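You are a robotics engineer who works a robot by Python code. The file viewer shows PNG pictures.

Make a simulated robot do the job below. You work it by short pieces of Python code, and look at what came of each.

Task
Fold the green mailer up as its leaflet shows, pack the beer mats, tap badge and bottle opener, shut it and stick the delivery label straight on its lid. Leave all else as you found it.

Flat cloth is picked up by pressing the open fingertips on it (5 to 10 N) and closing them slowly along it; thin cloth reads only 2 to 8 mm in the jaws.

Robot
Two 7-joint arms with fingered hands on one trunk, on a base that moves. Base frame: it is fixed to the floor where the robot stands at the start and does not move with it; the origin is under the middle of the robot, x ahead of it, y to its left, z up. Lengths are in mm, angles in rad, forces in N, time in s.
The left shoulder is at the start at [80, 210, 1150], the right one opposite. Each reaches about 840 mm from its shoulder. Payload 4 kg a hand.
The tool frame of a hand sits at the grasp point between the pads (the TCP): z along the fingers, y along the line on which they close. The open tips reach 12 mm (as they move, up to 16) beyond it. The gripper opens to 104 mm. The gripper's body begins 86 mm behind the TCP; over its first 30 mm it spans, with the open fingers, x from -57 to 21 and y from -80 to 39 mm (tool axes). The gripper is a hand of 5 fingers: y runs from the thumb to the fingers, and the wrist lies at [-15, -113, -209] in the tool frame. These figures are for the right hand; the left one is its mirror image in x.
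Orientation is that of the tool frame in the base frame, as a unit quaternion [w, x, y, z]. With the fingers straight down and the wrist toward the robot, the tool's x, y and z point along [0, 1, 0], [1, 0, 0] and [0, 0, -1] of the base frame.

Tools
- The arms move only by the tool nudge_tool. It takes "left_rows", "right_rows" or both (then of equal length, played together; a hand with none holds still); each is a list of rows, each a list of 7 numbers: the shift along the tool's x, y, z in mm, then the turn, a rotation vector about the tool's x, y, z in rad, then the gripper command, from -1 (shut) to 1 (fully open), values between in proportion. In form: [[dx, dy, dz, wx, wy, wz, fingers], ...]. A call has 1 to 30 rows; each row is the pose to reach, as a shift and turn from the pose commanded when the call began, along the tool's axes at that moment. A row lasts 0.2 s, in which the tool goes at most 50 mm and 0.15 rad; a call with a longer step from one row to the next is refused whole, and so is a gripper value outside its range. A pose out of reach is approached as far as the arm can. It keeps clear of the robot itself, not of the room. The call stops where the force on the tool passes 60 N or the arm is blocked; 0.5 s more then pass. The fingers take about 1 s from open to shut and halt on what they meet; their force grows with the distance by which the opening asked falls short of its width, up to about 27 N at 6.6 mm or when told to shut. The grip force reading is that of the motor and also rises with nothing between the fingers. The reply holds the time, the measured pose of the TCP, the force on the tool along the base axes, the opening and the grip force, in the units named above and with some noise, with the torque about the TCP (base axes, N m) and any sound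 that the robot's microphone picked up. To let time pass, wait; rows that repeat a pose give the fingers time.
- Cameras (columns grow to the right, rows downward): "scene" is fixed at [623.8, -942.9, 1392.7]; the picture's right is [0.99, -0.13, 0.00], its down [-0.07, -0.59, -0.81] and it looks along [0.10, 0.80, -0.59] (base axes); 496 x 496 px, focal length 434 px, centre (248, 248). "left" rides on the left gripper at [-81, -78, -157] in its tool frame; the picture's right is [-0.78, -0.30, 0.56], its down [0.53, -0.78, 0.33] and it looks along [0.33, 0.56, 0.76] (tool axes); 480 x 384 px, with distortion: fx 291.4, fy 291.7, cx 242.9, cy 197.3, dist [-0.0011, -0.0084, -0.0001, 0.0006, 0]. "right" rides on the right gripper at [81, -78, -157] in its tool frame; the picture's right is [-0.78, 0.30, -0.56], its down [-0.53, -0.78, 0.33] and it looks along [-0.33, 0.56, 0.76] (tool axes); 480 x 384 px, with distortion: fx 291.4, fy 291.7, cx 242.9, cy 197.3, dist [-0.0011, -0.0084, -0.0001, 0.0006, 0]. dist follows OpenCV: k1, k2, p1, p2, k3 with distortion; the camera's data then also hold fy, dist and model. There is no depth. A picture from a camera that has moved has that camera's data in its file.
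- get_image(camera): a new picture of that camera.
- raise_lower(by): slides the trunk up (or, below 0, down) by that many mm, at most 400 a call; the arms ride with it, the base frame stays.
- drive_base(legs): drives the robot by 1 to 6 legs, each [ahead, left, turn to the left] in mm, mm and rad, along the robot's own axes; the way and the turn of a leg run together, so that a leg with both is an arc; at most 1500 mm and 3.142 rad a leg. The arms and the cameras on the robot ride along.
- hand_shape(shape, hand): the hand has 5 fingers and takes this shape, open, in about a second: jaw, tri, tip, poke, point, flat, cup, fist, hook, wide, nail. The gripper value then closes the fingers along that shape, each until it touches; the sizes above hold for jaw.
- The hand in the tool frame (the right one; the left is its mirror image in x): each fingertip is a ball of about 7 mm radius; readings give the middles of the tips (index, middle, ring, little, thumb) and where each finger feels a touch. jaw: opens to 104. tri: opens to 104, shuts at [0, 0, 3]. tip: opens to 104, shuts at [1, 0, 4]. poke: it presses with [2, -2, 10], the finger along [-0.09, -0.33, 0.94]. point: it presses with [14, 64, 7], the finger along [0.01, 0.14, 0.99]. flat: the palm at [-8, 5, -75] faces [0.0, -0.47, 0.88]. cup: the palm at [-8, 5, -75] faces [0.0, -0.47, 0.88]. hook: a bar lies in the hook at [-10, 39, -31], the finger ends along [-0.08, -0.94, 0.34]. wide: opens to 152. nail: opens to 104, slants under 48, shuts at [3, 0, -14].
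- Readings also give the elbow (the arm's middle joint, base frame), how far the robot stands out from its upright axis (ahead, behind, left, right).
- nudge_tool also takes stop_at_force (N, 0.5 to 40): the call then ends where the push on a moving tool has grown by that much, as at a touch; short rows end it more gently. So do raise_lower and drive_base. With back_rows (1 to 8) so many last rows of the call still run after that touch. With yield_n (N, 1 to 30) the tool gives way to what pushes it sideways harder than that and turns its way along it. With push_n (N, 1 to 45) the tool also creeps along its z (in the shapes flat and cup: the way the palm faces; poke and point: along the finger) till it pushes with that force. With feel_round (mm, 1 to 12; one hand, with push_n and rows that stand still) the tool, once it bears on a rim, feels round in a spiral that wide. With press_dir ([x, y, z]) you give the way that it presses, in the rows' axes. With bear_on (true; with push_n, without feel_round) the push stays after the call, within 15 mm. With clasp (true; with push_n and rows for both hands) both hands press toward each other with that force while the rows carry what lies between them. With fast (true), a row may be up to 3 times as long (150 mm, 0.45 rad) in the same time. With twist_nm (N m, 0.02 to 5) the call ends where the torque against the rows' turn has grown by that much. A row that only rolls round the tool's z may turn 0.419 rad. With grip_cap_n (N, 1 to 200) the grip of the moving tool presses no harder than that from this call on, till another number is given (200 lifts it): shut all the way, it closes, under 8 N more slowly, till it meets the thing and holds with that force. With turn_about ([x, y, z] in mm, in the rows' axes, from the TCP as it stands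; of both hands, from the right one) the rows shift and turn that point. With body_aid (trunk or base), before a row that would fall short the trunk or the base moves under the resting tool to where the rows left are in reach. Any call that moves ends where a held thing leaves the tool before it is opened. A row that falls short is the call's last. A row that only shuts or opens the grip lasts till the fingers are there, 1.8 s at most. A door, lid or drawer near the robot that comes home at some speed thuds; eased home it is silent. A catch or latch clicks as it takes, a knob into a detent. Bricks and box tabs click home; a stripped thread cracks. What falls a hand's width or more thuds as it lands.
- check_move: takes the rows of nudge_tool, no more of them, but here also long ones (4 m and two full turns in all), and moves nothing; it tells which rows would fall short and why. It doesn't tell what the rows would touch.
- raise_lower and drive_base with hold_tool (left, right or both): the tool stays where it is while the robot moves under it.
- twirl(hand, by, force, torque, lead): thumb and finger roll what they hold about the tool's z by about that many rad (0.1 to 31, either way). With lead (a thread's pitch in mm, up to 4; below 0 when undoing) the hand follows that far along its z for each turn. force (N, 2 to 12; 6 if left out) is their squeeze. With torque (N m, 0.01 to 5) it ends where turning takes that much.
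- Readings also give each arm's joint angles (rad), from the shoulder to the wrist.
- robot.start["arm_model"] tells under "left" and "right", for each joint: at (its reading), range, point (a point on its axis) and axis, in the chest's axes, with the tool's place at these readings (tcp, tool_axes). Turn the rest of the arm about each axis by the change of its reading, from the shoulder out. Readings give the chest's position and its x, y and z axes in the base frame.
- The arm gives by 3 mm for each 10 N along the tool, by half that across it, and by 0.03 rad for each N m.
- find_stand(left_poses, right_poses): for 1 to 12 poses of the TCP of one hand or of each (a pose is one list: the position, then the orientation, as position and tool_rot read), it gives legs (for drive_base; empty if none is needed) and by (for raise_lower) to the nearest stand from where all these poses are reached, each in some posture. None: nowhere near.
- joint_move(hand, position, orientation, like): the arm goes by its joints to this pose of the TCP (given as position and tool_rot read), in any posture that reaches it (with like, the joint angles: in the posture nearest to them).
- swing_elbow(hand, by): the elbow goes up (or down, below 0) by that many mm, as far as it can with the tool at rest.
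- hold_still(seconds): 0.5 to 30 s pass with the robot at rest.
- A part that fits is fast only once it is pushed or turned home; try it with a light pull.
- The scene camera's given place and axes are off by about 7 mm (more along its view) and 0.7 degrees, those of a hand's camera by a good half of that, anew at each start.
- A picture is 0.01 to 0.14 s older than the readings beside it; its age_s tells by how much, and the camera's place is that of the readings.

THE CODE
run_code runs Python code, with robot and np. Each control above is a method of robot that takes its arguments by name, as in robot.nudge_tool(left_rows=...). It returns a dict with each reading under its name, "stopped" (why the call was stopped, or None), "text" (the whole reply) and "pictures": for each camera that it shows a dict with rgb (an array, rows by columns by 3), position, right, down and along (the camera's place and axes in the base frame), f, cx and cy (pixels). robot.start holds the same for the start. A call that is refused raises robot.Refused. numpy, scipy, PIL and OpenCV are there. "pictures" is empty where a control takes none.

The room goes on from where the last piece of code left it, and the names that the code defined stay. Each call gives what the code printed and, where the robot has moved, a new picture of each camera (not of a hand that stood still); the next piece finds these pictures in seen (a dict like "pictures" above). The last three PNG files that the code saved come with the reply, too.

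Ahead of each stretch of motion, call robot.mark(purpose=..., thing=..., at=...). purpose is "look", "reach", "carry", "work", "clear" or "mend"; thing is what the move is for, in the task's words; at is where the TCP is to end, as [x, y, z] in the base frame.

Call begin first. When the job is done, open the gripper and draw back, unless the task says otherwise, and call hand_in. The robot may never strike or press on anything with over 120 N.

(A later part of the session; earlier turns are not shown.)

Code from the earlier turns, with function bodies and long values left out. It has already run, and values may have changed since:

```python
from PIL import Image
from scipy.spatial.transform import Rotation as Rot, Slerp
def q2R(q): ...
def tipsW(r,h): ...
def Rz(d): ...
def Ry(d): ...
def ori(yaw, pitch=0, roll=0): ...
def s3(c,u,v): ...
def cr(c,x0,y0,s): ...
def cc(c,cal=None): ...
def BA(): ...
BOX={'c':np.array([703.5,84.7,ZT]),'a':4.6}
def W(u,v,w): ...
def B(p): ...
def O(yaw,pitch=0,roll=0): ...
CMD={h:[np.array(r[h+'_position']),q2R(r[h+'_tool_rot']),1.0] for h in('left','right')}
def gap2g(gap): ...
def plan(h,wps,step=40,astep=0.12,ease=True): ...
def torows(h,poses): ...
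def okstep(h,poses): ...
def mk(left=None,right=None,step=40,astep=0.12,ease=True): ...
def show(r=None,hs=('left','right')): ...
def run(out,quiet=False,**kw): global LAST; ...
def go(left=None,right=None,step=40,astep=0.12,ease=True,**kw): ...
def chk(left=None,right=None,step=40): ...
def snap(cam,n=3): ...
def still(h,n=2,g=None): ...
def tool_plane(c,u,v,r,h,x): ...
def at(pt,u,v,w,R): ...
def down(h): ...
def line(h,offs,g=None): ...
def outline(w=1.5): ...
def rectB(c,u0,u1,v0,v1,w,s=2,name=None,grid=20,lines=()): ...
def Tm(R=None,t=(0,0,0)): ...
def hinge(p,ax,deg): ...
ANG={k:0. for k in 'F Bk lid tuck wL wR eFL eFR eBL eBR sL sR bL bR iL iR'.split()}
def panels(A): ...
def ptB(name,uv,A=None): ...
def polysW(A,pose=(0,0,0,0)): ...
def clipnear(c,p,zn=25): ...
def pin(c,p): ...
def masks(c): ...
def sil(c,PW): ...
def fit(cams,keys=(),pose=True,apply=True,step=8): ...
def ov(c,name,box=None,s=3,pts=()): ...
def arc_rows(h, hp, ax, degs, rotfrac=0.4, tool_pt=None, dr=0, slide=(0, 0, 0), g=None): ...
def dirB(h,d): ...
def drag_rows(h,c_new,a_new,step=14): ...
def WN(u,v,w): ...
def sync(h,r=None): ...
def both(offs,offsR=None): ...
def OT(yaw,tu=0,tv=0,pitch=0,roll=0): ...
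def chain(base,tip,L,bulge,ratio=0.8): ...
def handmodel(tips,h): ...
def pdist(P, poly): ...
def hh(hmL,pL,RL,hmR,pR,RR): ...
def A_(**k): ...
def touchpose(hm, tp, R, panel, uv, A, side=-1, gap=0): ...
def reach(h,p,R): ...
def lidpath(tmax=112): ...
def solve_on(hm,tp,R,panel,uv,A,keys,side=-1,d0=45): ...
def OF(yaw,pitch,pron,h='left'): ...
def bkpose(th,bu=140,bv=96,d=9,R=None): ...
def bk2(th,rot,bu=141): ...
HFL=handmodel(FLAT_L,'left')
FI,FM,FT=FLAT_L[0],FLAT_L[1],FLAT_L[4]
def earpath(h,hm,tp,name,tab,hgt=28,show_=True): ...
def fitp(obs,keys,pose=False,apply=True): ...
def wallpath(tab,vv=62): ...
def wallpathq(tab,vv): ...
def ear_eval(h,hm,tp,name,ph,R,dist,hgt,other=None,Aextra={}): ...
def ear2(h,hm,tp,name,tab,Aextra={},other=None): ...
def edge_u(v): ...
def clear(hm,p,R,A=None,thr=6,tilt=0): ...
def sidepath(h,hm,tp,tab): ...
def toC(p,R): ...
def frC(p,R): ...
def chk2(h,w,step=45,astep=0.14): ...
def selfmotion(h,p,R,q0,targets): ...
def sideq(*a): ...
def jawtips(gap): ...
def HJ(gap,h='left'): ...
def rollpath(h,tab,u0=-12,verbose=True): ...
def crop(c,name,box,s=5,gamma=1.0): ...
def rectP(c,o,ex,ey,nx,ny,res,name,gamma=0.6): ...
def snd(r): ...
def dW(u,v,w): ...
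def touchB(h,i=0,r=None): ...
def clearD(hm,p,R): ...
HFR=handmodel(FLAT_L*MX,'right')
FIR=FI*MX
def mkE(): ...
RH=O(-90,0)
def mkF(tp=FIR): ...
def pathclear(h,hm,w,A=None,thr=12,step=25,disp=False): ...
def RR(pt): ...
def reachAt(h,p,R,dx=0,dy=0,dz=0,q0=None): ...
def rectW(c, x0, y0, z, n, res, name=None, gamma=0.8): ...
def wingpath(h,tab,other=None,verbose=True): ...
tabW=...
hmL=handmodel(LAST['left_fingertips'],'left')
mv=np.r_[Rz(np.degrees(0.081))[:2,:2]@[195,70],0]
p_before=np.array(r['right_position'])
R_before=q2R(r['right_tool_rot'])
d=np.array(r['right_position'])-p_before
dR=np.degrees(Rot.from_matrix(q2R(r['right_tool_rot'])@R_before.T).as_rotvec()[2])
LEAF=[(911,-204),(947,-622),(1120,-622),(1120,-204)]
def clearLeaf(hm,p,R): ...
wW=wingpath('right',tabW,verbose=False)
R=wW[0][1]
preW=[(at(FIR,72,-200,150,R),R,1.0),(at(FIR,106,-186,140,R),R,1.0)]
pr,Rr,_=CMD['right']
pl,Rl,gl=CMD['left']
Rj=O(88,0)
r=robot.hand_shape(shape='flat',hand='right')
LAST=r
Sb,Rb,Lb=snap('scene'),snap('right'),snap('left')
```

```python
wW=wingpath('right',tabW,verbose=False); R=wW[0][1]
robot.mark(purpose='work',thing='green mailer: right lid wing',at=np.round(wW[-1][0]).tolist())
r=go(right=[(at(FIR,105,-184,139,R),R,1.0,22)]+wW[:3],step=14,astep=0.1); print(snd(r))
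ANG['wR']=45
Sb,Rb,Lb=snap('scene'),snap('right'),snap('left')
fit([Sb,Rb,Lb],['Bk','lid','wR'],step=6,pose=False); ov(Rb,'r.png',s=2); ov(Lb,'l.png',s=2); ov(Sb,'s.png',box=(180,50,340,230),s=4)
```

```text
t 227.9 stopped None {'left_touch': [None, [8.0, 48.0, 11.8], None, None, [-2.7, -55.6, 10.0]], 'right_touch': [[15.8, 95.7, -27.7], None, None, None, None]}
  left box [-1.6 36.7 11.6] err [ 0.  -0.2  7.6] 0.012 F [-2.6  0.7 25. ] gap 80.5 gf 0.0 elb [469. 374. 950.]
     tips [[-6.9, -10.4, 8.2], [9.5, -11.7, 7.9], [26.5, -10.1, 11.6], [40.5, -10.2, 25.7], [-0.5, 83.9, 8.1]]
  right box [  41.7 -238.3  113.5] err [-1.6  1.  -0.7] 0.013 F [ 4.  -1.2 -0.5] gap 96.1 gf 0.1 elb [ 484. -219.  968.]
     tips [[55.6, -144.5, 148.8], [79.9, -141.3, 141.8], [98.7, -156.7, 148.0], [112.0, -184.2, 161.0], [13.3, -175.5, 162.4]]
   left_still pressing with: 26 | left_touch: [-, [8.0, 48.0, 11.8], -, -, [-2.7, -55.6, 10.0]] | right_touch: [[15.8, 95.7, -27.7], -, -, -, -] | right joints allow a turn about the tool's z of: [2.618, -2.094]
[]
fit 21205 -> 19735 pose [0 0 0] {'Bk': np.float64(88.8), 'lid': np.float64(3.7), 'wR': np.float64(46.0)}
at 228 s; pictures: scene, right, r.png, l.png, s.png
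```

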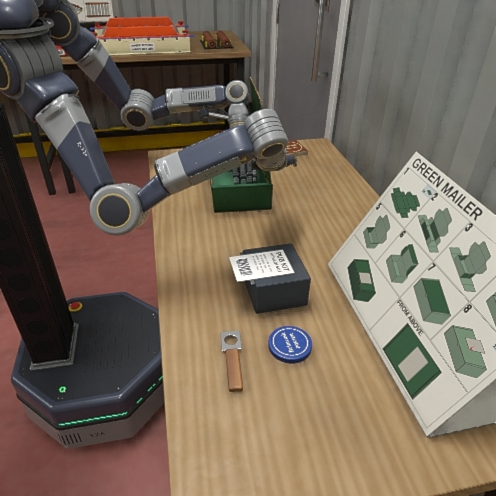

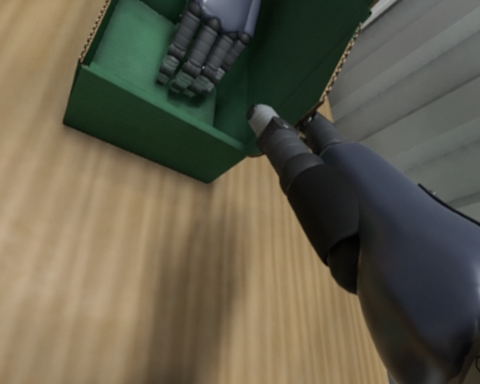

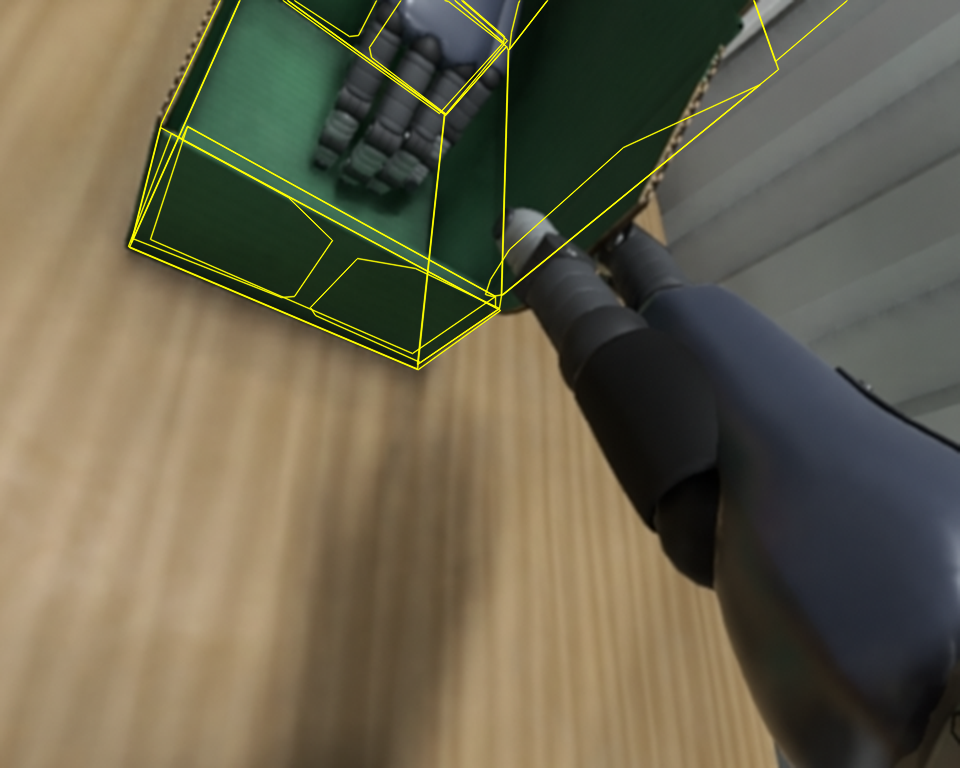

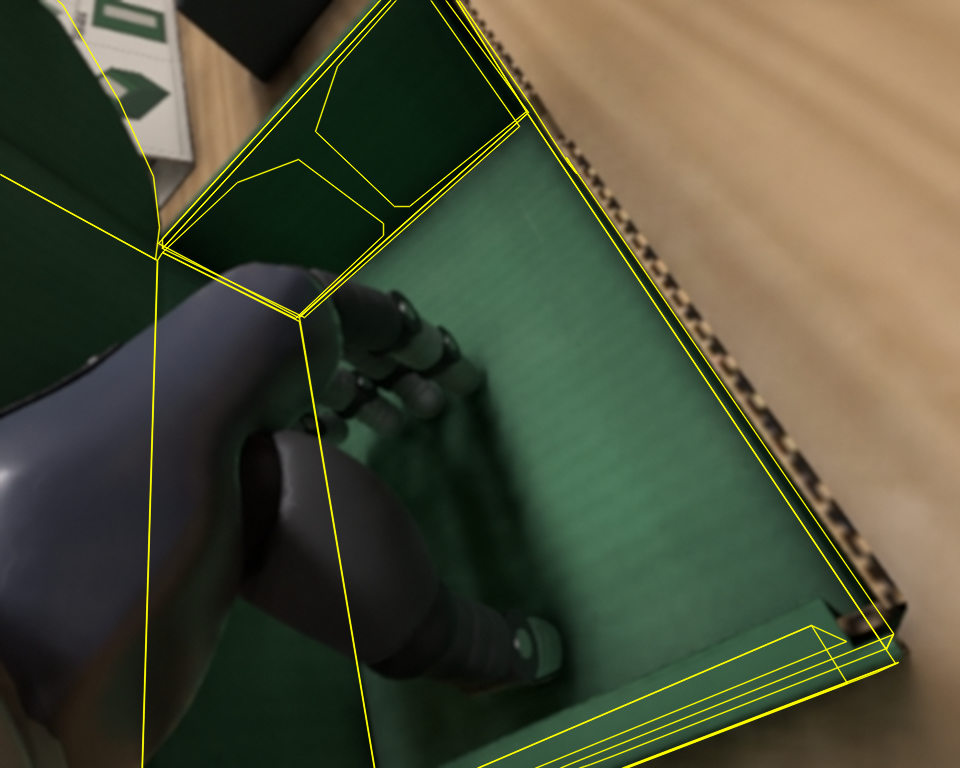

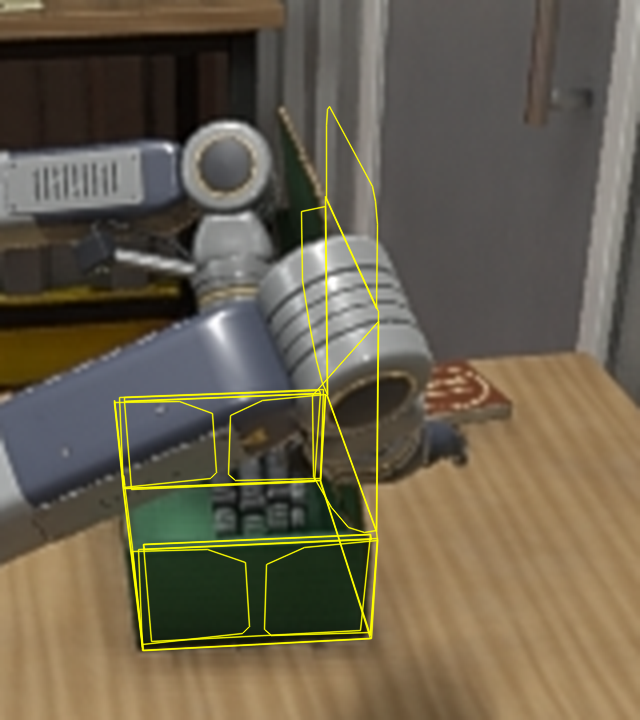

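```python
ANG.update(Bk=90,lid=11,wR=18)
fit([Sb,Rb,Lb],['Bk','lid','wR'],step=6,pose=False); ov(Rb,'r.png',s=2); ov(Lb,'l.png',s=2); ov(Sb,'s.png',box=(180,50,340,230),s=4)
hmL=handmodel(LAST['left_fingertips'],'left'); print(clear(hmL,np.array(LAST['left_position']),q2R(LAST['left_tool_rot']),thr=25)); print(touchB('right'))
```

```text
fit 19050 -> 18554 pose [0 0 0] {'Bk': np.float64(94.8), 'lid': np.float64(3.7), 'wR': np.float64(18.1)}
{'base': ('thumb', -0.5, '+'), 'Bk': ('littleP', 18.3, '+'), 'lid': ('wrist', 3.4, '+'), 'tuck': ('wrist', 11.0, '+'), 'wL': ('wrist', -8.4, '+'), 'eBL': ('thumbM', 10.4, '+'), 'eFL': ('thumbB', 6.4, '+'), 'sL': ('thumbB', 8.5, '+'), 'bL': ('thumbB', 2.4, '+'), 'iL': ('thumbB', 0.3, '-'), 'table': ('thumb', 2.1)}
[  50.7 -144.1  148.4]
at 228 s; pictures: r.png, l.png, s.png
```

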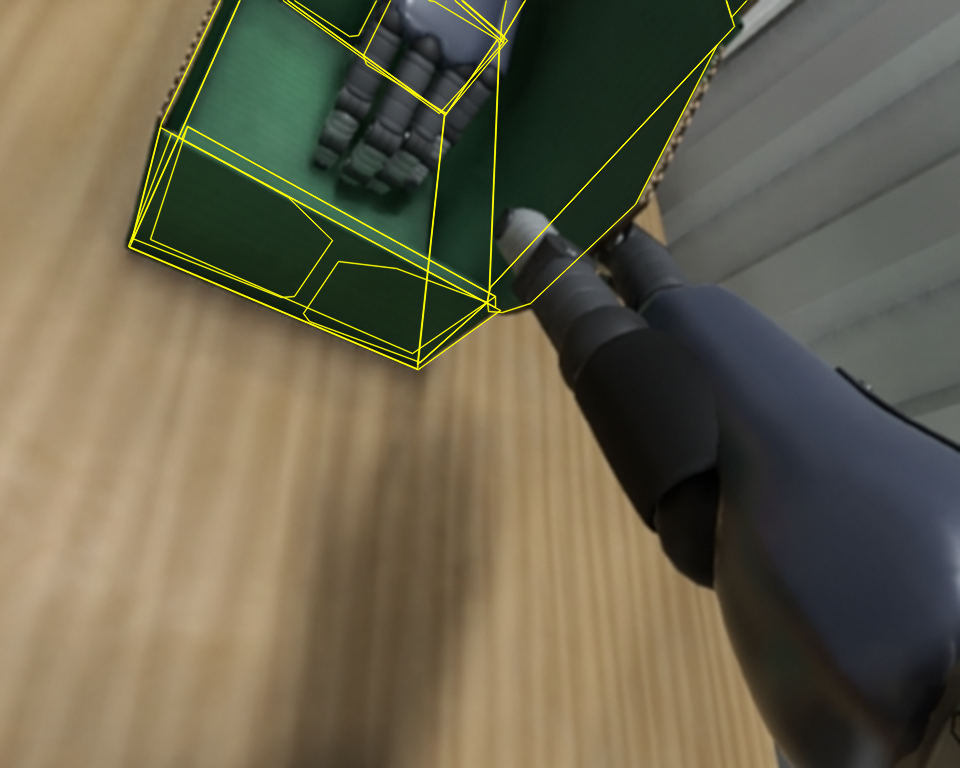

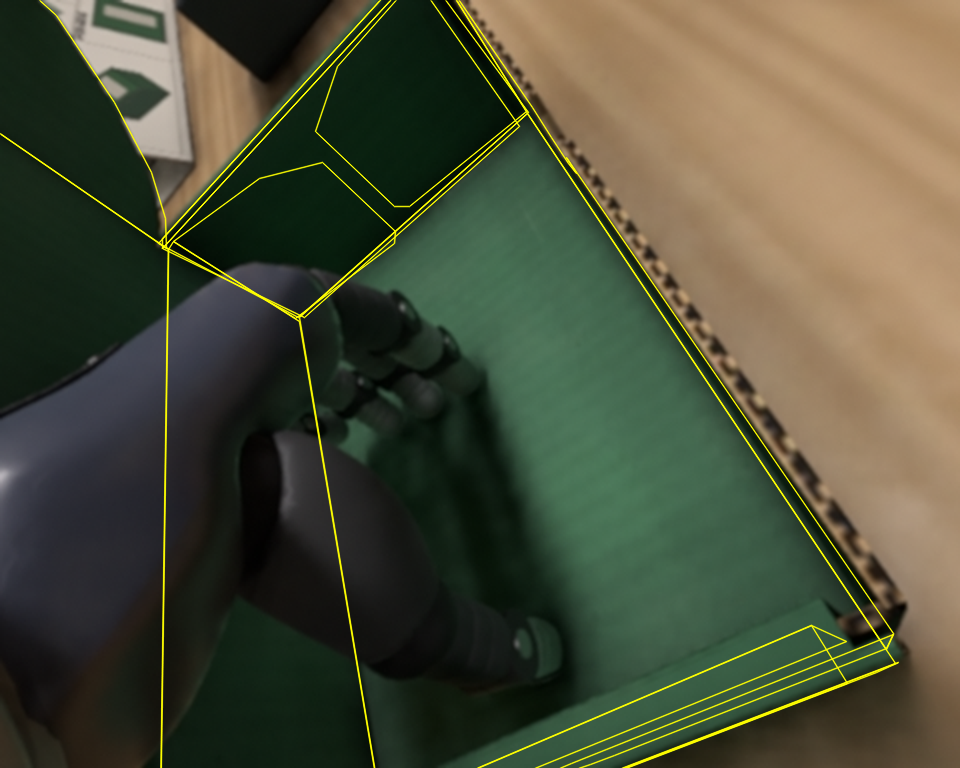

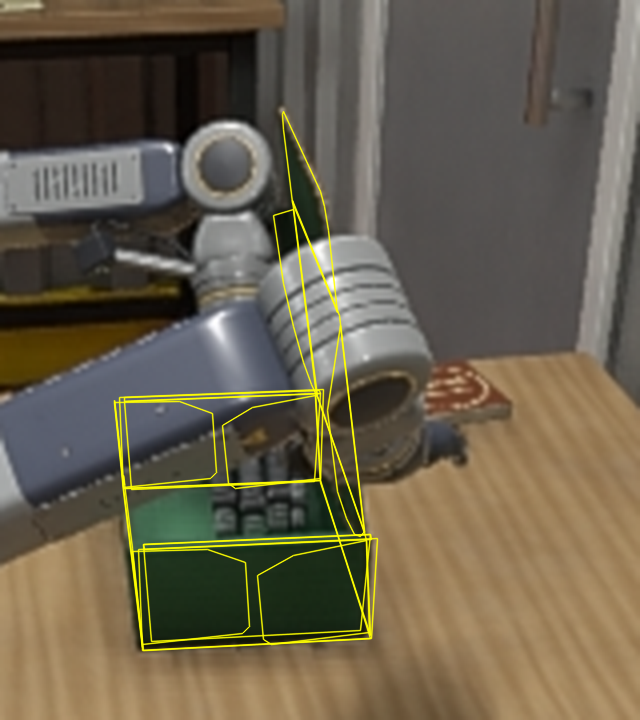

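```python
def wingpath2(h,tab,other=None,verbose=True):
    s=1 if h=='left' else -1; n='wL' if s>0 else 'wR'; hm=HFL if s>0 else HFR; tp=FI if s>0 else FIR; out=[]
    for ph,bk,ld,yaw,pt,pr,rr,d in tab:
        A=A_(**{n:ph,'Bk':bk,'lid':ld}); R=OF(-s*yaw,pt,pr,h); p,dd=solve_on(hm,tp,R,n,(152+rr,s*(108+d)),A,(n,),d0=45); out.append((p,R,1.0))
        if verbose: print(ph,dd,np.round(B(p+R@tp)),clear(hm,p,R,A,thr=14),reach(h,p,R)[:2],hh(hm,p,R,*other) if other else '')
    return out
tabW2=[(24,94.5,3.7,73,5,4,70,49),(42,94,3.7,72,5,3,70,52),(62,93,3.5,68,6,1,71,52),(85,89,3,61,5,0,72,52),(105,85,2,53,4,0,73,51),(122,84,1,45,2,0,74,50),(138,83,0,38,0,0,74,50)]
wW=wingpath2('right',tabW2,other=(hmL,np.array(LAST['left_position']),RH))
r=go(right=wW[:4],step=11,astep=0.1); print(snd(r),touchB('right'),touchB('right',1))
ANG.update(Bk=89,lid=3,wR=82)
Sb,Rb,Lb=snap('scene'),snap('right'),snap('left')
fit([Sb,Rb,Lb],['Bk','lid','wR'],step=6,pose=False); ov(Rb,'r.png',s=2); ov(Lb,'l.png',s=2); ov(Sb,'s.png',box=(180,50,340,230),s=4)
```

```text
24 9.0 [  50. -156.  142.] {'wR': ('index', -0.3, '-')} (0, np.float64(0.61)) ('index', 'ringP', 152)
42 9.0 [  35. -153.  140.] {'wR': ('index', -0.3, '-')} (0, np.float64(0.62)) ('index', 'middleP', 145)
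62 9.0 [  24. -140.  141.] {'wR': ('index', -0.3, '-')} (0, np.float64(0.56)) ('index', 'middleP', 134)
85 9.0 [  25. -121.  145.] {'wR': ('index', -0.3, '-')} (0, np.float64(0.64)) ('index', 'middleP', 121)
105 10.0 [  36. -104.  150.] {'wR': ('middle', -0.7, '-')} (0, np.float64(0.64)) ('index', 'ringP', 113)
122 14.0 [ 42. -93. 153.] {'lid': ('ring', 14.0, '+'), 'wR': ('middle', -0.6, '-')} (0, np.float64(0.56)) ('index', 'ringP', 107)
138 18.0 [ 49. -83. 154.] {'lid': ('ring', 11.1, '+'), 'wR': ('middle', -0.3, '-')} (0, np.float64(0.57)) ('index', 'ringP', 102)
t 230.2 stopped None {'left_touch': [None, [7.8, 48.1, 11.3], None, None, [-2.3, -54.7, 9.6]], 'right_touch': [[17.1, 103.7, -21.9], None, None, None, None]}
  left box [-1.3 36.7 11.5] err [ 0.3 -0.2  7.5] 0.011 F [-2.2 -0.9 26. ] gap 80.0 gf 0.2 elb [469. 376. 951.]
     tips [[-6.7, -10.4, 8.2], [8.9, -10.1, 8.1], [26.7, -10.1, 11.7], [40.7, -10.3, 25.8], [-1.2, 85.9, 7.3]]
  right box [ -10.2 -207.7  113.2] err [-0.5  0.6 -0.8] 0.005 F [ 0.2 -1.7 -1.2] gap 0.1 gf 0.1 elb [ 434. -198.  937.]
     tips [[24.0, -120.4, 144.1], [49.9, -122.4, 141.3], [65.1, -141.8, 146.1], [72.7, -171.9, 157.7], [-20.1, -142.1, 165.3]]
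   left_still pressing with: 26 | left_touch: [-, [7.8, 48.1, 11.3], -, -, [-2.3, -54.7, 9.6]] | right_touch: [[17.1, 103.7, -21.9], -, -, -, -] | right joints allow a turn about the tool's z of: [2.094, -2.618]
[] [  24.1 -110.9  144.4] None
fit 20885 -> 19943 pose [0 0 0] {'Bk': np.float64(94.7), 'lid': np.float64(-1.8), 'wR': np.float64(85.5)}
at 230 s; pictures: scene, right, r.png, l.png, s.png
```

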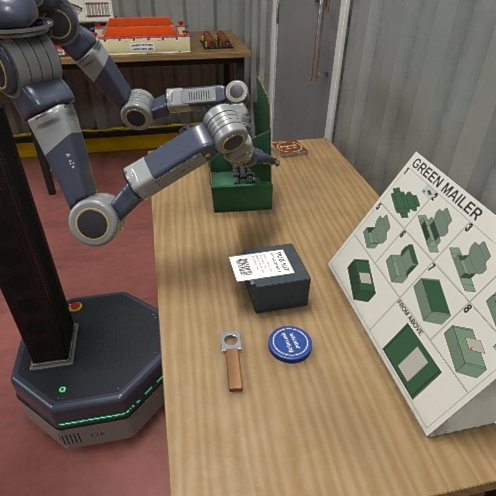

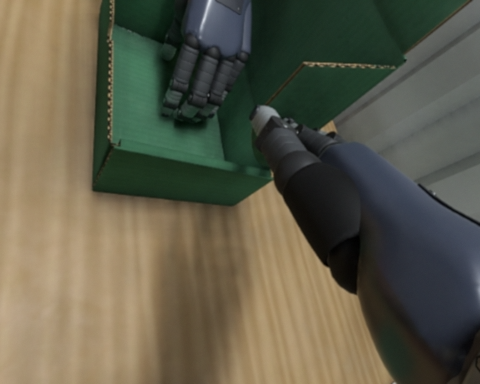

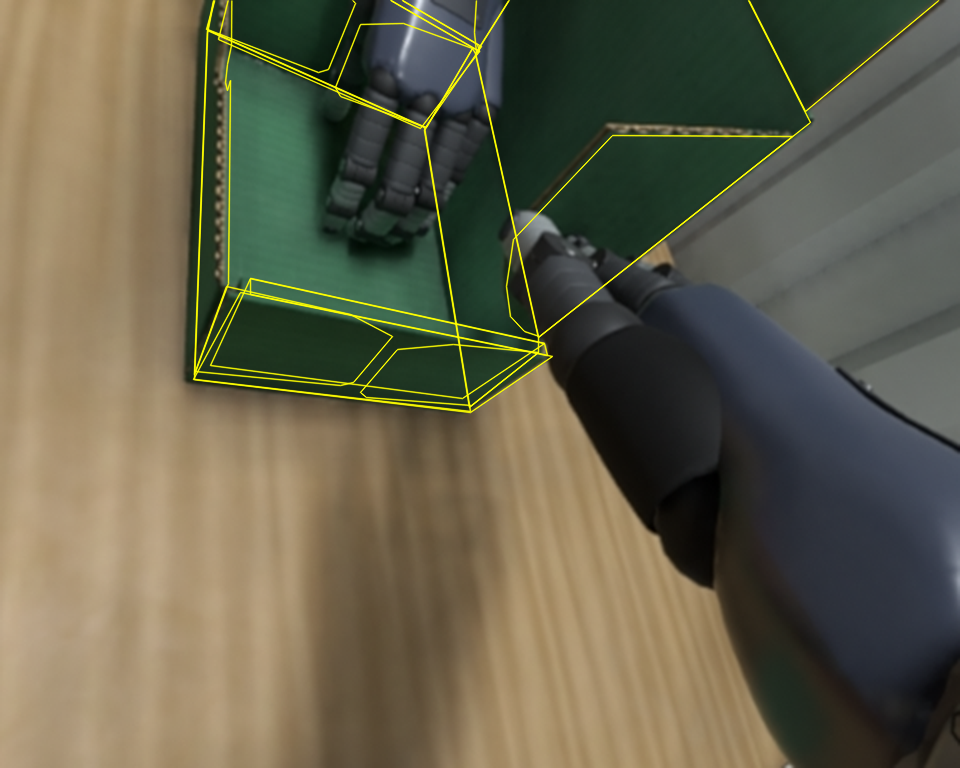

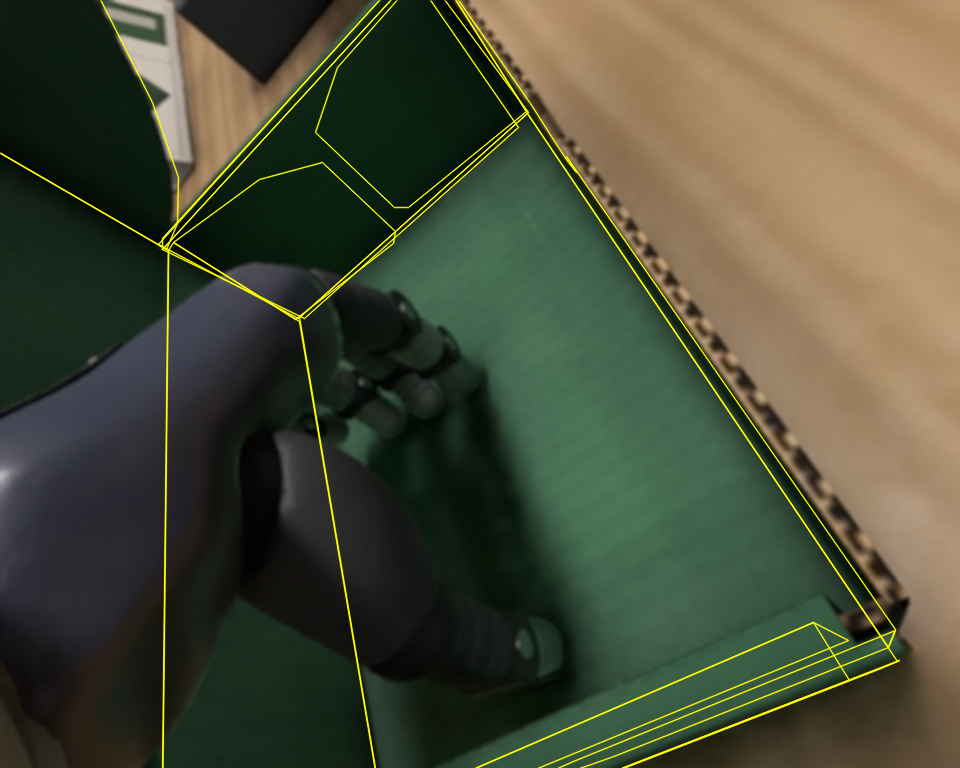

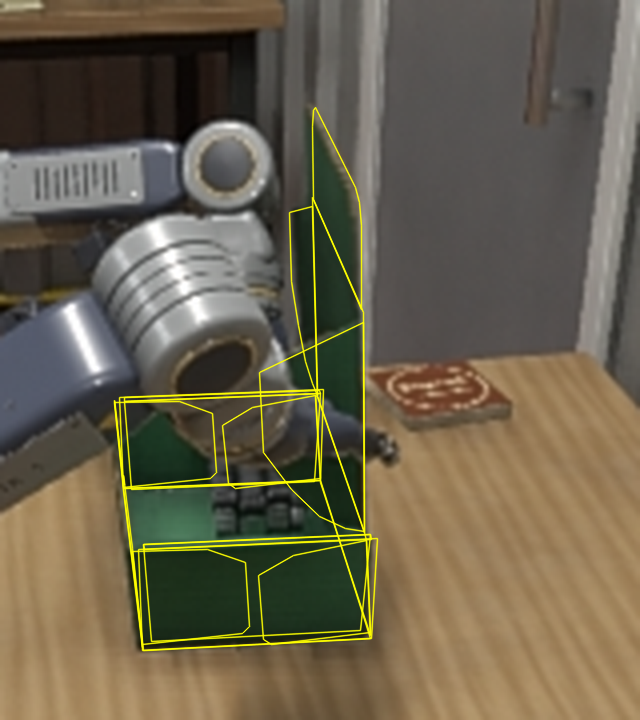

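```python
BOX['c']=W(-2,0,0); fit([Sb,Rb,Lb],['Bk','lid','wR'],step=3,pose=False)
tabW3=[(105,91,0,53,4,0,73,51),(122,89,0,45,2,0,74,50),(138,87,-0.5,38,0,0,74,50)]
wW=wingpath2('right',tabW3,other=(hmL,np.array(LAST['left_position']),RH))
r=go(right=wW,step=11,astep=0.1); print(snd(r),touchB('right'),touchB('right',1))
ANG.update(Bk=88,lid=0,wR=130)
Sb,Rb,Lb=snap('scene'),snap('right'),snap('left')
fit([Sb,Rb,Lb],['Bk','lid','wR'],step=6,pose=False); ov(Rb,'r.png',s=2); ov(Lb,'l.png',s=2); ov(Sb,'s.png',box=(180,50,340,230),s=4)
```

```text
fit 21643 -> 21486 pose [0 0 0] {'Bk': np.float64(93.2), 'lid': np.float64(-0.3), 'wR': np.float64(83.2)}
105 10.0 [  23. -104.  147.] {'wR': ('middle', -0.7, '-')} (0, np.float64(0.61)) ('index', 'middleP', 109)
122 14.0 [ 30. -93. 150.] {'lid': ('ring', 13.9, '+'), 'wR': ('middle', -0.5, '-')} (0, np.float64(0.66)) ('index', 'middleP', 104)
138 18.0 [ 39. -83. 152.] {'lid': ('ring', 10.9, '+'), 'wR': ('middle', -0.3, '-')} (0, np.float64(0.52)) ('index', 'ringP', 99)
t 232.3 stopped None {'left_touch': [None, [8.5, 48.8, 12.1], None, None, [-3.3, -53.9, 10.0]], 'right_touch': [None, [-6.6, 112.6, -16.7], None, None, None]}
  left box [ 0.2 36.6 12.5] err [-0.2 -0.3  8.5] 0.01 F [-1.1  0.4 24.9] gap 78.8 gf 0.1 elb [471. 377. 951.]
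     tips [[-5.3, -10.5, 9.3], [10.3, -11.6, 9.3], [28.1, -10.3, 12.8], [42.1, -10.4, 26.9], [0.3, 84.0, 9.2]]
  right box [ -30.4 -148.9  129.7] err [-1.5  1.9  1.1] 0.012 F [-0.3 -1.6 -0.4] gap 96.0 gf 0.1 elb [ 434. -166.  924.]
     tips [[39.2, -80.2, 155.9], [59.0, -92.8, 149.3], [66.7, -116.7, 154.7], [62.5, -146.6, 168.2], [-10.2, -82.1, 177.0]]
   left_still pressing with: 26 | left_touch: [-, [8.5, 48.8, 12.1], -, -, [-3.3, -53.9, 10.0]] | right_touch: [-, [-6.6, 112.6, -16.7], -, -, -] | right joints allow a turn about the tool's z of: [1.222, -3.316]
[] None [ 62.8 -85.5 147.2]
fit 25858 -> 22846 pose [0 0 0] {'Bk': np.float64(86.3), 'lid': np.float64(-4.7), 'wR': np.float64(144.0)}
at 233 s; pictures: scene, right, r.png, l.png, s.png
```

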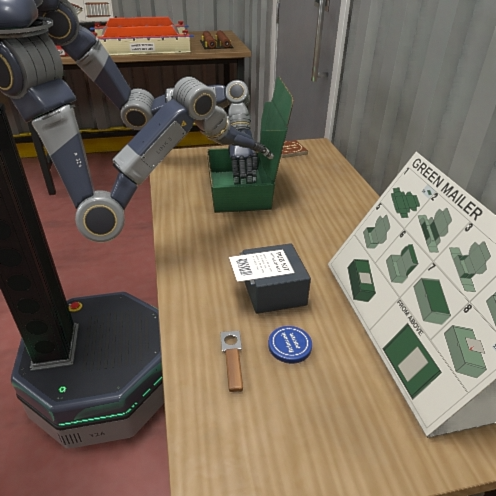

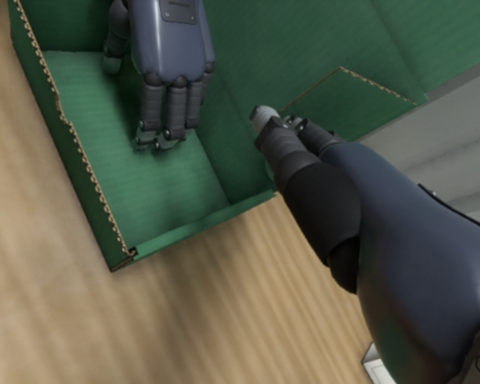

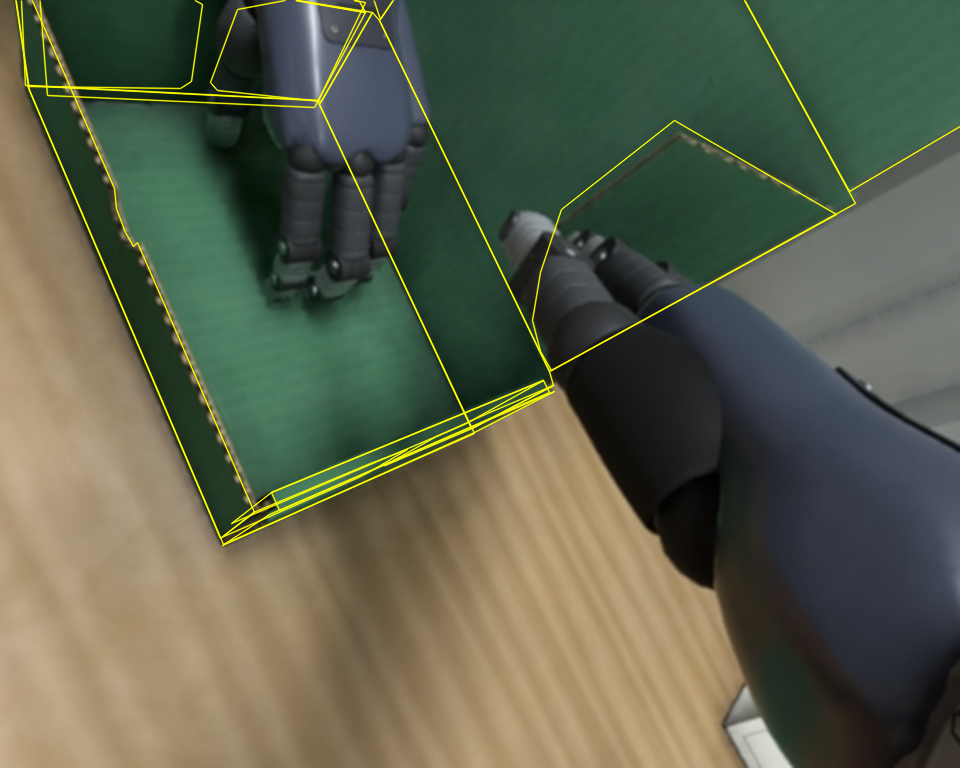

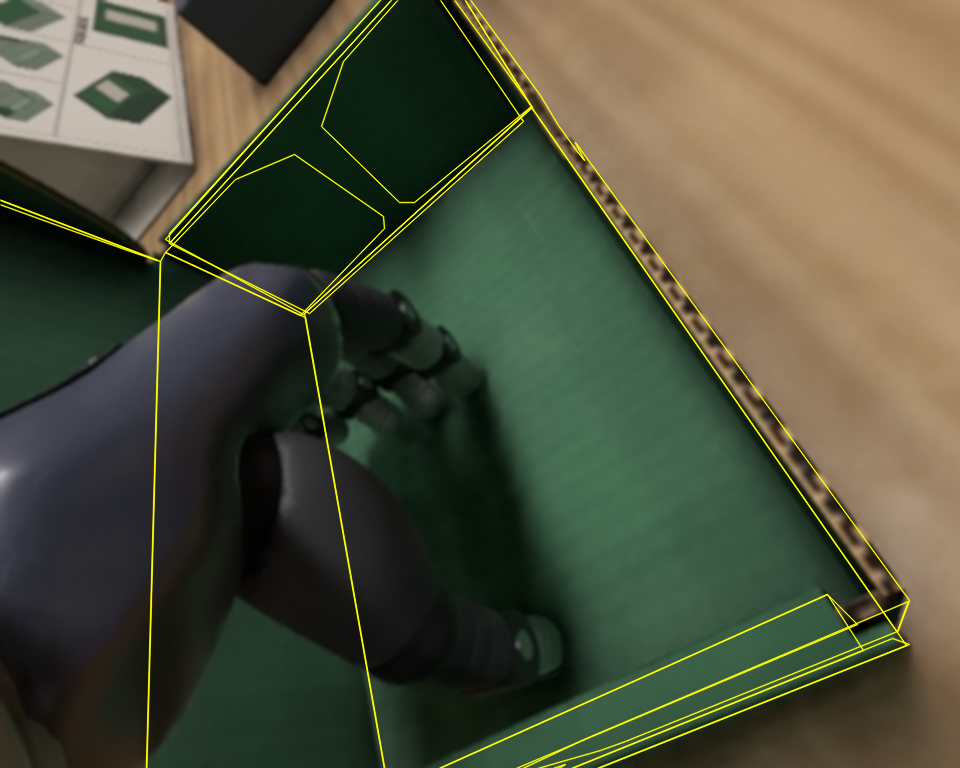

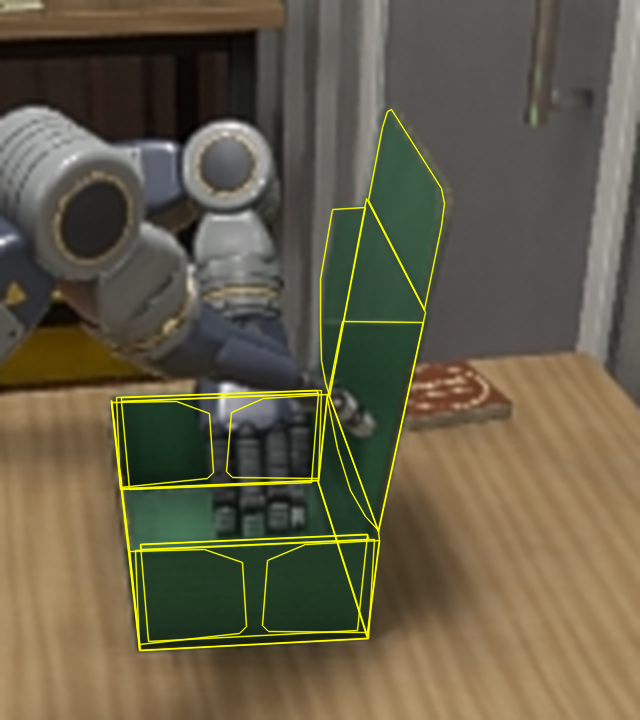

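```python
fitp([((Rb,341,67.5),'wR',(271,-173)),((Rb,418,107),'wR',(295,-108))],['wR','lid'])
sync('right'); R1=OF(42,0,0,'right'); R2=OF(38,0,0,'right')
BAD=np.array([778,-421.5,790.]); hov=np.array([752,-415,895.])
wr=[(at(FIR,22,-112,158,R1),R1,1.0,16),(at(FIR,5,-150,168,R2),R2,1.0,26),(np.array([690,-200,950.]),ori(18),1.0),(hov,ori(0),1.0)]
print(pathclear('right',HFR,wr,A_(wR=137,Bk=88,lid=-2),thr=20,disp=True),clearLeaf(HFR,hov,ori(0)),chk2('right',wr))
RW=OF(-76,2,10,'left'); sync('left'); pl,Rl,gl=CMD['left']
wl=[(pl+[0,0,6],Rl,gl,3),(W(-3,37,60),Rl,gl),(W(-6,55,112),Rl,gl),(W(4,200,128),O(-84,1),gl),(at(FI,66,204,150,RW),RW,gl)]
print(pathclear('left',hmL,wl,A_(wR=95,Bk=88,lid=0),thr=20),chk2('left',wl))
```

```text
{'wR': np.float64(133.3), 'lid': np.float64(-6.7)} [] res [-0.1  0.   0.3 -0.4]
(21, {'lid': ('ring', 14.2, 0), 'wR': ('middle', 3.0, 0), 'disp': ('index', 81, 17)}) ('middle', 65) (14, 'every row is in reach')
(18, {'base': ('thumb', -6.8, 0), 'wL': ('little', 11.3, 13), 'eBL': ('thumbB', 9.8, 0), 'eFL': ('thumbB', 5.5, 0), 'sL': ('thumbB', 8.4, 2), 'bL': ('thumbB', 0.9, 2), 'iL': ('thumbB', 0.2, 2), 'table': ('thumb', -4.2, 0)}) (12, 'every row is in reach')
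at 233 s; pictures: scene
```

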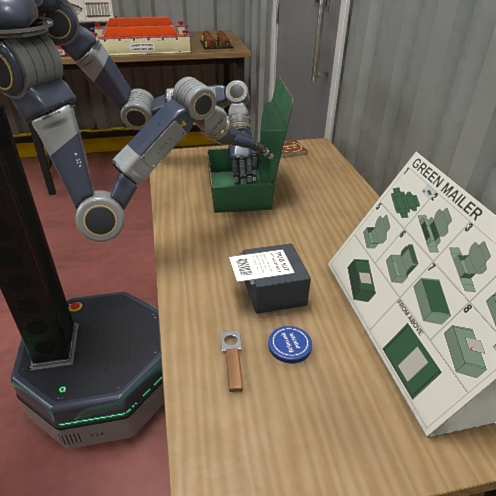

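```python
robot.mark(purpose='reach',thing='tap badge (left hand to the left lid wing)',at=hov.tolist())
r=go(right=wr[:2],step=30,quiet=True); assert not r['stopped']
wl[3]=(W(-2,205,128),O(-84,1),gl)
r=go(right=wr[2:],left=wl,step=42,astep=0.13,quiet=True); print(snd(r)); assert not r['stopped']
r=robot.hand_shape(shape='flat',hand='left'); CMD['left'][2]=1.0
r=robot.hand_shape(shape='jaw',hand='right'); LAST=r; CMD['right'][2]=1.0; sync('right'); sync('left'); show()
Sb,Rb,Lb=snap('scene',8),snap('right',8),snap('left',6)
ANG.update(wR=88,Bk=88,lid=0)
fit([Sb,Lb],['Bk','lid','wR','wL'],step=5); ov(Lb,'l.png',s=2); ov(Sb,'s.png',box=(180,50,340,230),s=4)
a=rectW(Rb,725,-440,790,240,0.4); b=rectW(Sb,725,-440,790,240,0.4); Image.fromarray(np.hstack([a,b])).save('r.png')
```

```text
[]
t 239.5 stopped None {}
  left box [ 67.5 301.5 124. ] err [0. 0. 0.] 0.0 F [-0.3 -0.1 -0.4] gap 0.0 gf 0.0 elb [ 514.  484. 1042.]
     tips [[65.2, 204.5, 149.0], [89.6, 196.7, 146.8], [109.1, 208.6, 153.1], [126.6, 234.9, 166.0], [27.9, 241.2, 166.4]]
  right box [   9.6 -581.4  112.9] err [0. 0. 0.] 0.0 F [-0.5 -0.3 -0.9] gap 97.8 gf 0.1 elb [ 427. -266.  971.]
     tips [[70.5, -575.1, 110.7], [70.8, -591.4, 109.6], [74.3, -608.5, 114.5], [70.8, -624.8, 134.6], [-43.5, -573.9, 109.2]]
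fit 21148 -> 16330 pose [ 2.5  0.2 -0.2] {'Bk': np.float64(87.5), 'lid': np.float64(-4.7), 'wR': np.float64(91.5), 'wL': np.float64(4.4)}
at 240 s; pictures: scene, right, left, l.png, s.png, r.png
```

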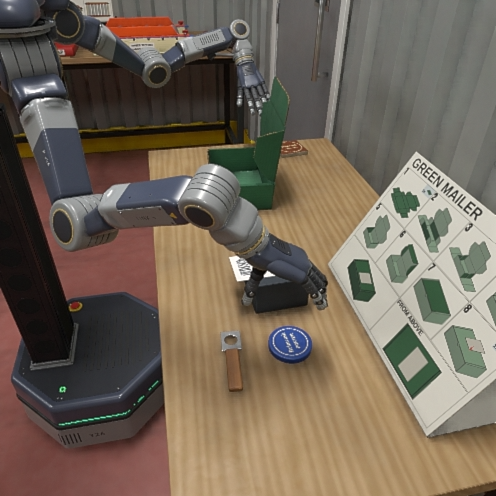

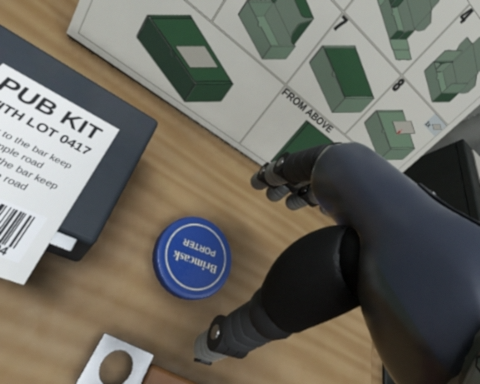

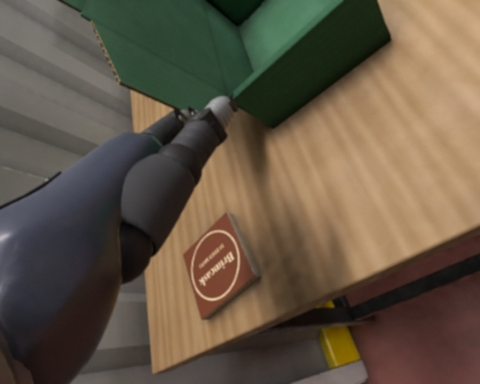

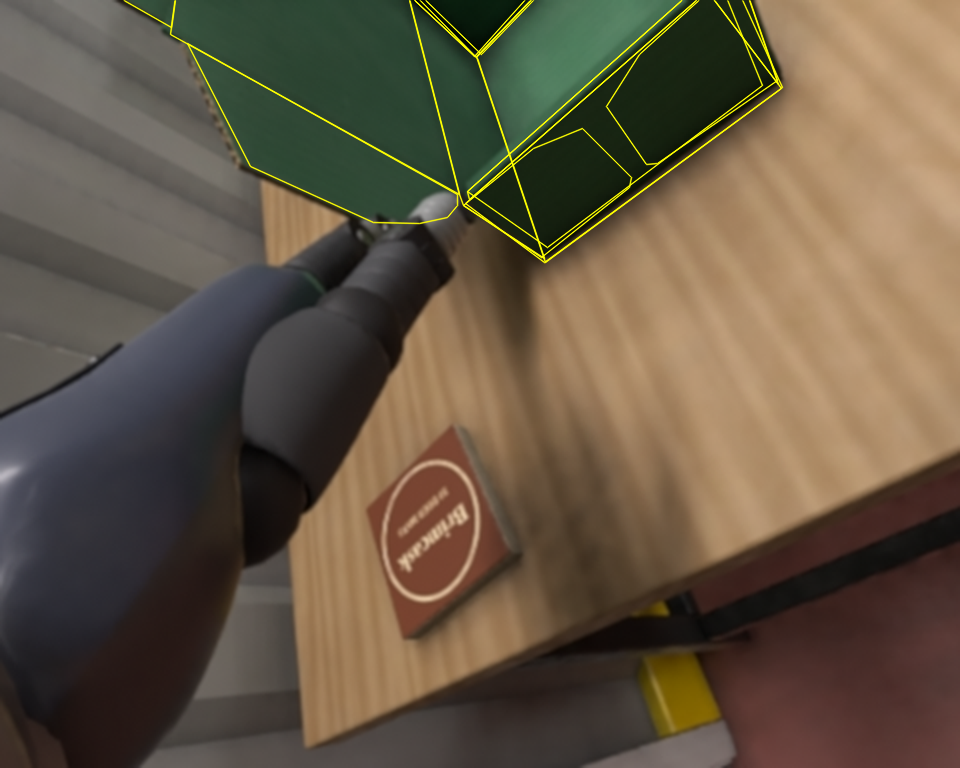

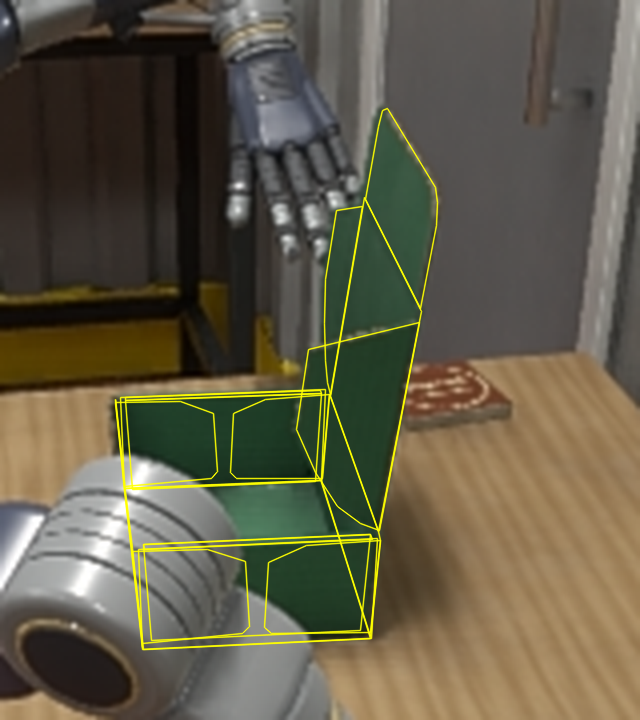

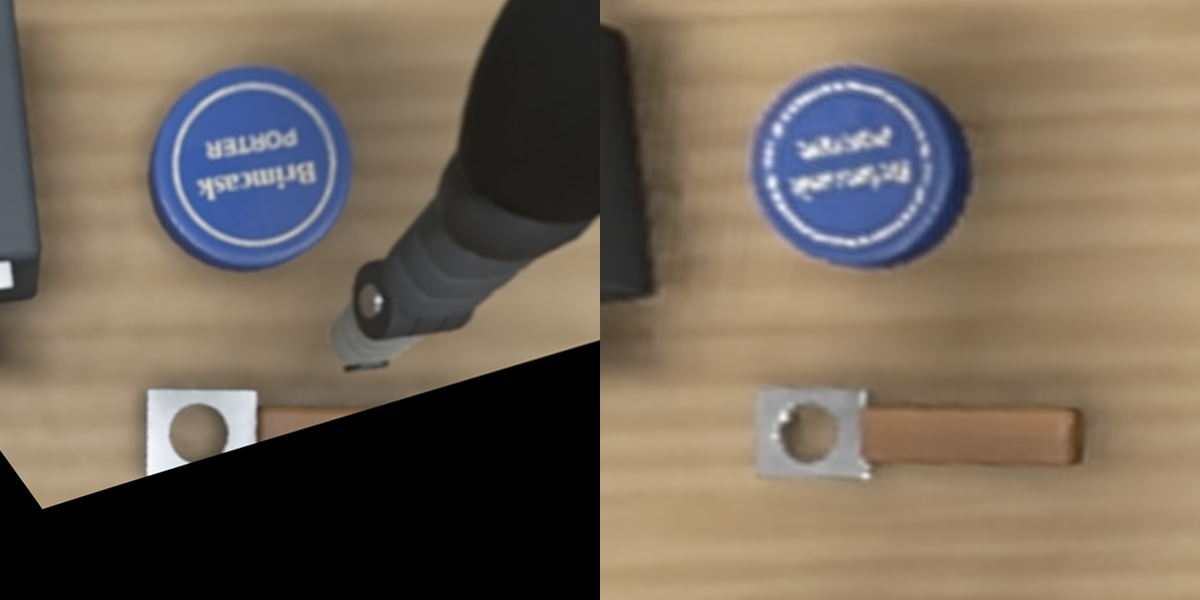

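```python
Lm=Lb; Sm=Sb; Rlab=Rb
R0d=ori(0); pB=np.array([778.5,-417.3,794.])
robot.mark(purpose='reach',thing='tap badge',at=pB.tolist())
r=go(right=[(pB+[-5,0,50],R0d,1.0),(pB+[0,0,14],R0d,1.0,25),(pB+[0,0,2],R0d,1.0,10)],step=35,quiet=True); assert not r['stopped']; show(hs=('right',))
p,R,g=CMD['right']
r=run({'right':[(p,R,1.0)]*2+[(p,R,gap2g(88)),(p,R,gap2g(76)),(p,R,-1.0),(p,R,-1.0)]},push_n=3,grip_cap_n=14); print(snd(r)); print(np.round(tipsW(r,'right'),1))
Sb,Rb=snap('scene'),snap('right'); crop(Sb,'s.png',(230,290,350,400),7,0.8)
a=rectW(Lm,948,424,795,180,0.3); b=rectW(Sm,948,424,795,180,0.3); Image.fromarray(np.hstack([a,b])).save('l.png')
```

```text
t 241.4 stopped None {}
  right box [  28.1 -586.9   13.6] err [-2.3 -1.1 -0.4] 0.005 F [-0.7 -0.4 -0.2] gap 101.0 gf 0.0 elb [ 428. -250.  960.]
     tips [[87.6, -580.7, 11.6], [88.0, -598.3, 9.0], [87.5, -613.8, 13.7], [85.4, -629.4, 32.2], [-31.1, -587.1, 11.6]]
   right joints allow a turn about the tool's z of: [2.269, -0.698]
resync right [-0.5 -0.6 -3.9]
t 243.8 stopped None {'right_touch': [[4.4, 39.6, 5.5], [-9.9, 43.2, 7.9], [-23.1, 34.4, 1.2], None, [0.3, -36.8, 3.2]]}
  left box [ 64.  301.9 123.7] err [ 0.   0.3 -0.3] 0.0 F [ 0.1 -0.3  0.1] gap 0.0 gf 0.1 elb [ 515.  481. 1044.]
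     tips [[62.1, 204.9, 148.7], [86.4, 197.1, 146.5], [105.9, 209.1, 152.8], [124.5, 235.1, 167.0], [25.6, 240.0, 166.0]]
  right box [  29.9 -586.4   10.1] err [0.1 0.1 0.8] 0.0 F [0.8 0.8 2.6] gap 73.6 gf 13.7 elb [ 428. -246.  960.]
     tips [[73.9, -580.7, 6.6], [75.7, -597.2, 6.1], [70.0, -613.8, 10.8], [72.2, -629.3, 22.7], [-12.2, -586.2, 6.9]]
   left_mean force: [0.21, -0.15, 0.07] | right_mean force: [0.51, 0.09, 0.96] | right_touch: [[4.4, 39.6, 5.5], [-9.9, 43.2, 7.9], [-23.1, 34.4, 1.2], -, [0.3, -36.8, 3.2]] | right joints allow a turn about the tool's z of: [2.269, -0.698]
[]
[[ 822.  -412.4  788.6]
 [ 823.7 -428.9  788.1]
 [ 818.  -445.4  792.8]
 [ 820.1 -461.   804.7]
 [ 735.9 -417.5  788.9]]
at 244 s; pictures: scene, right, s.png, l.png
```

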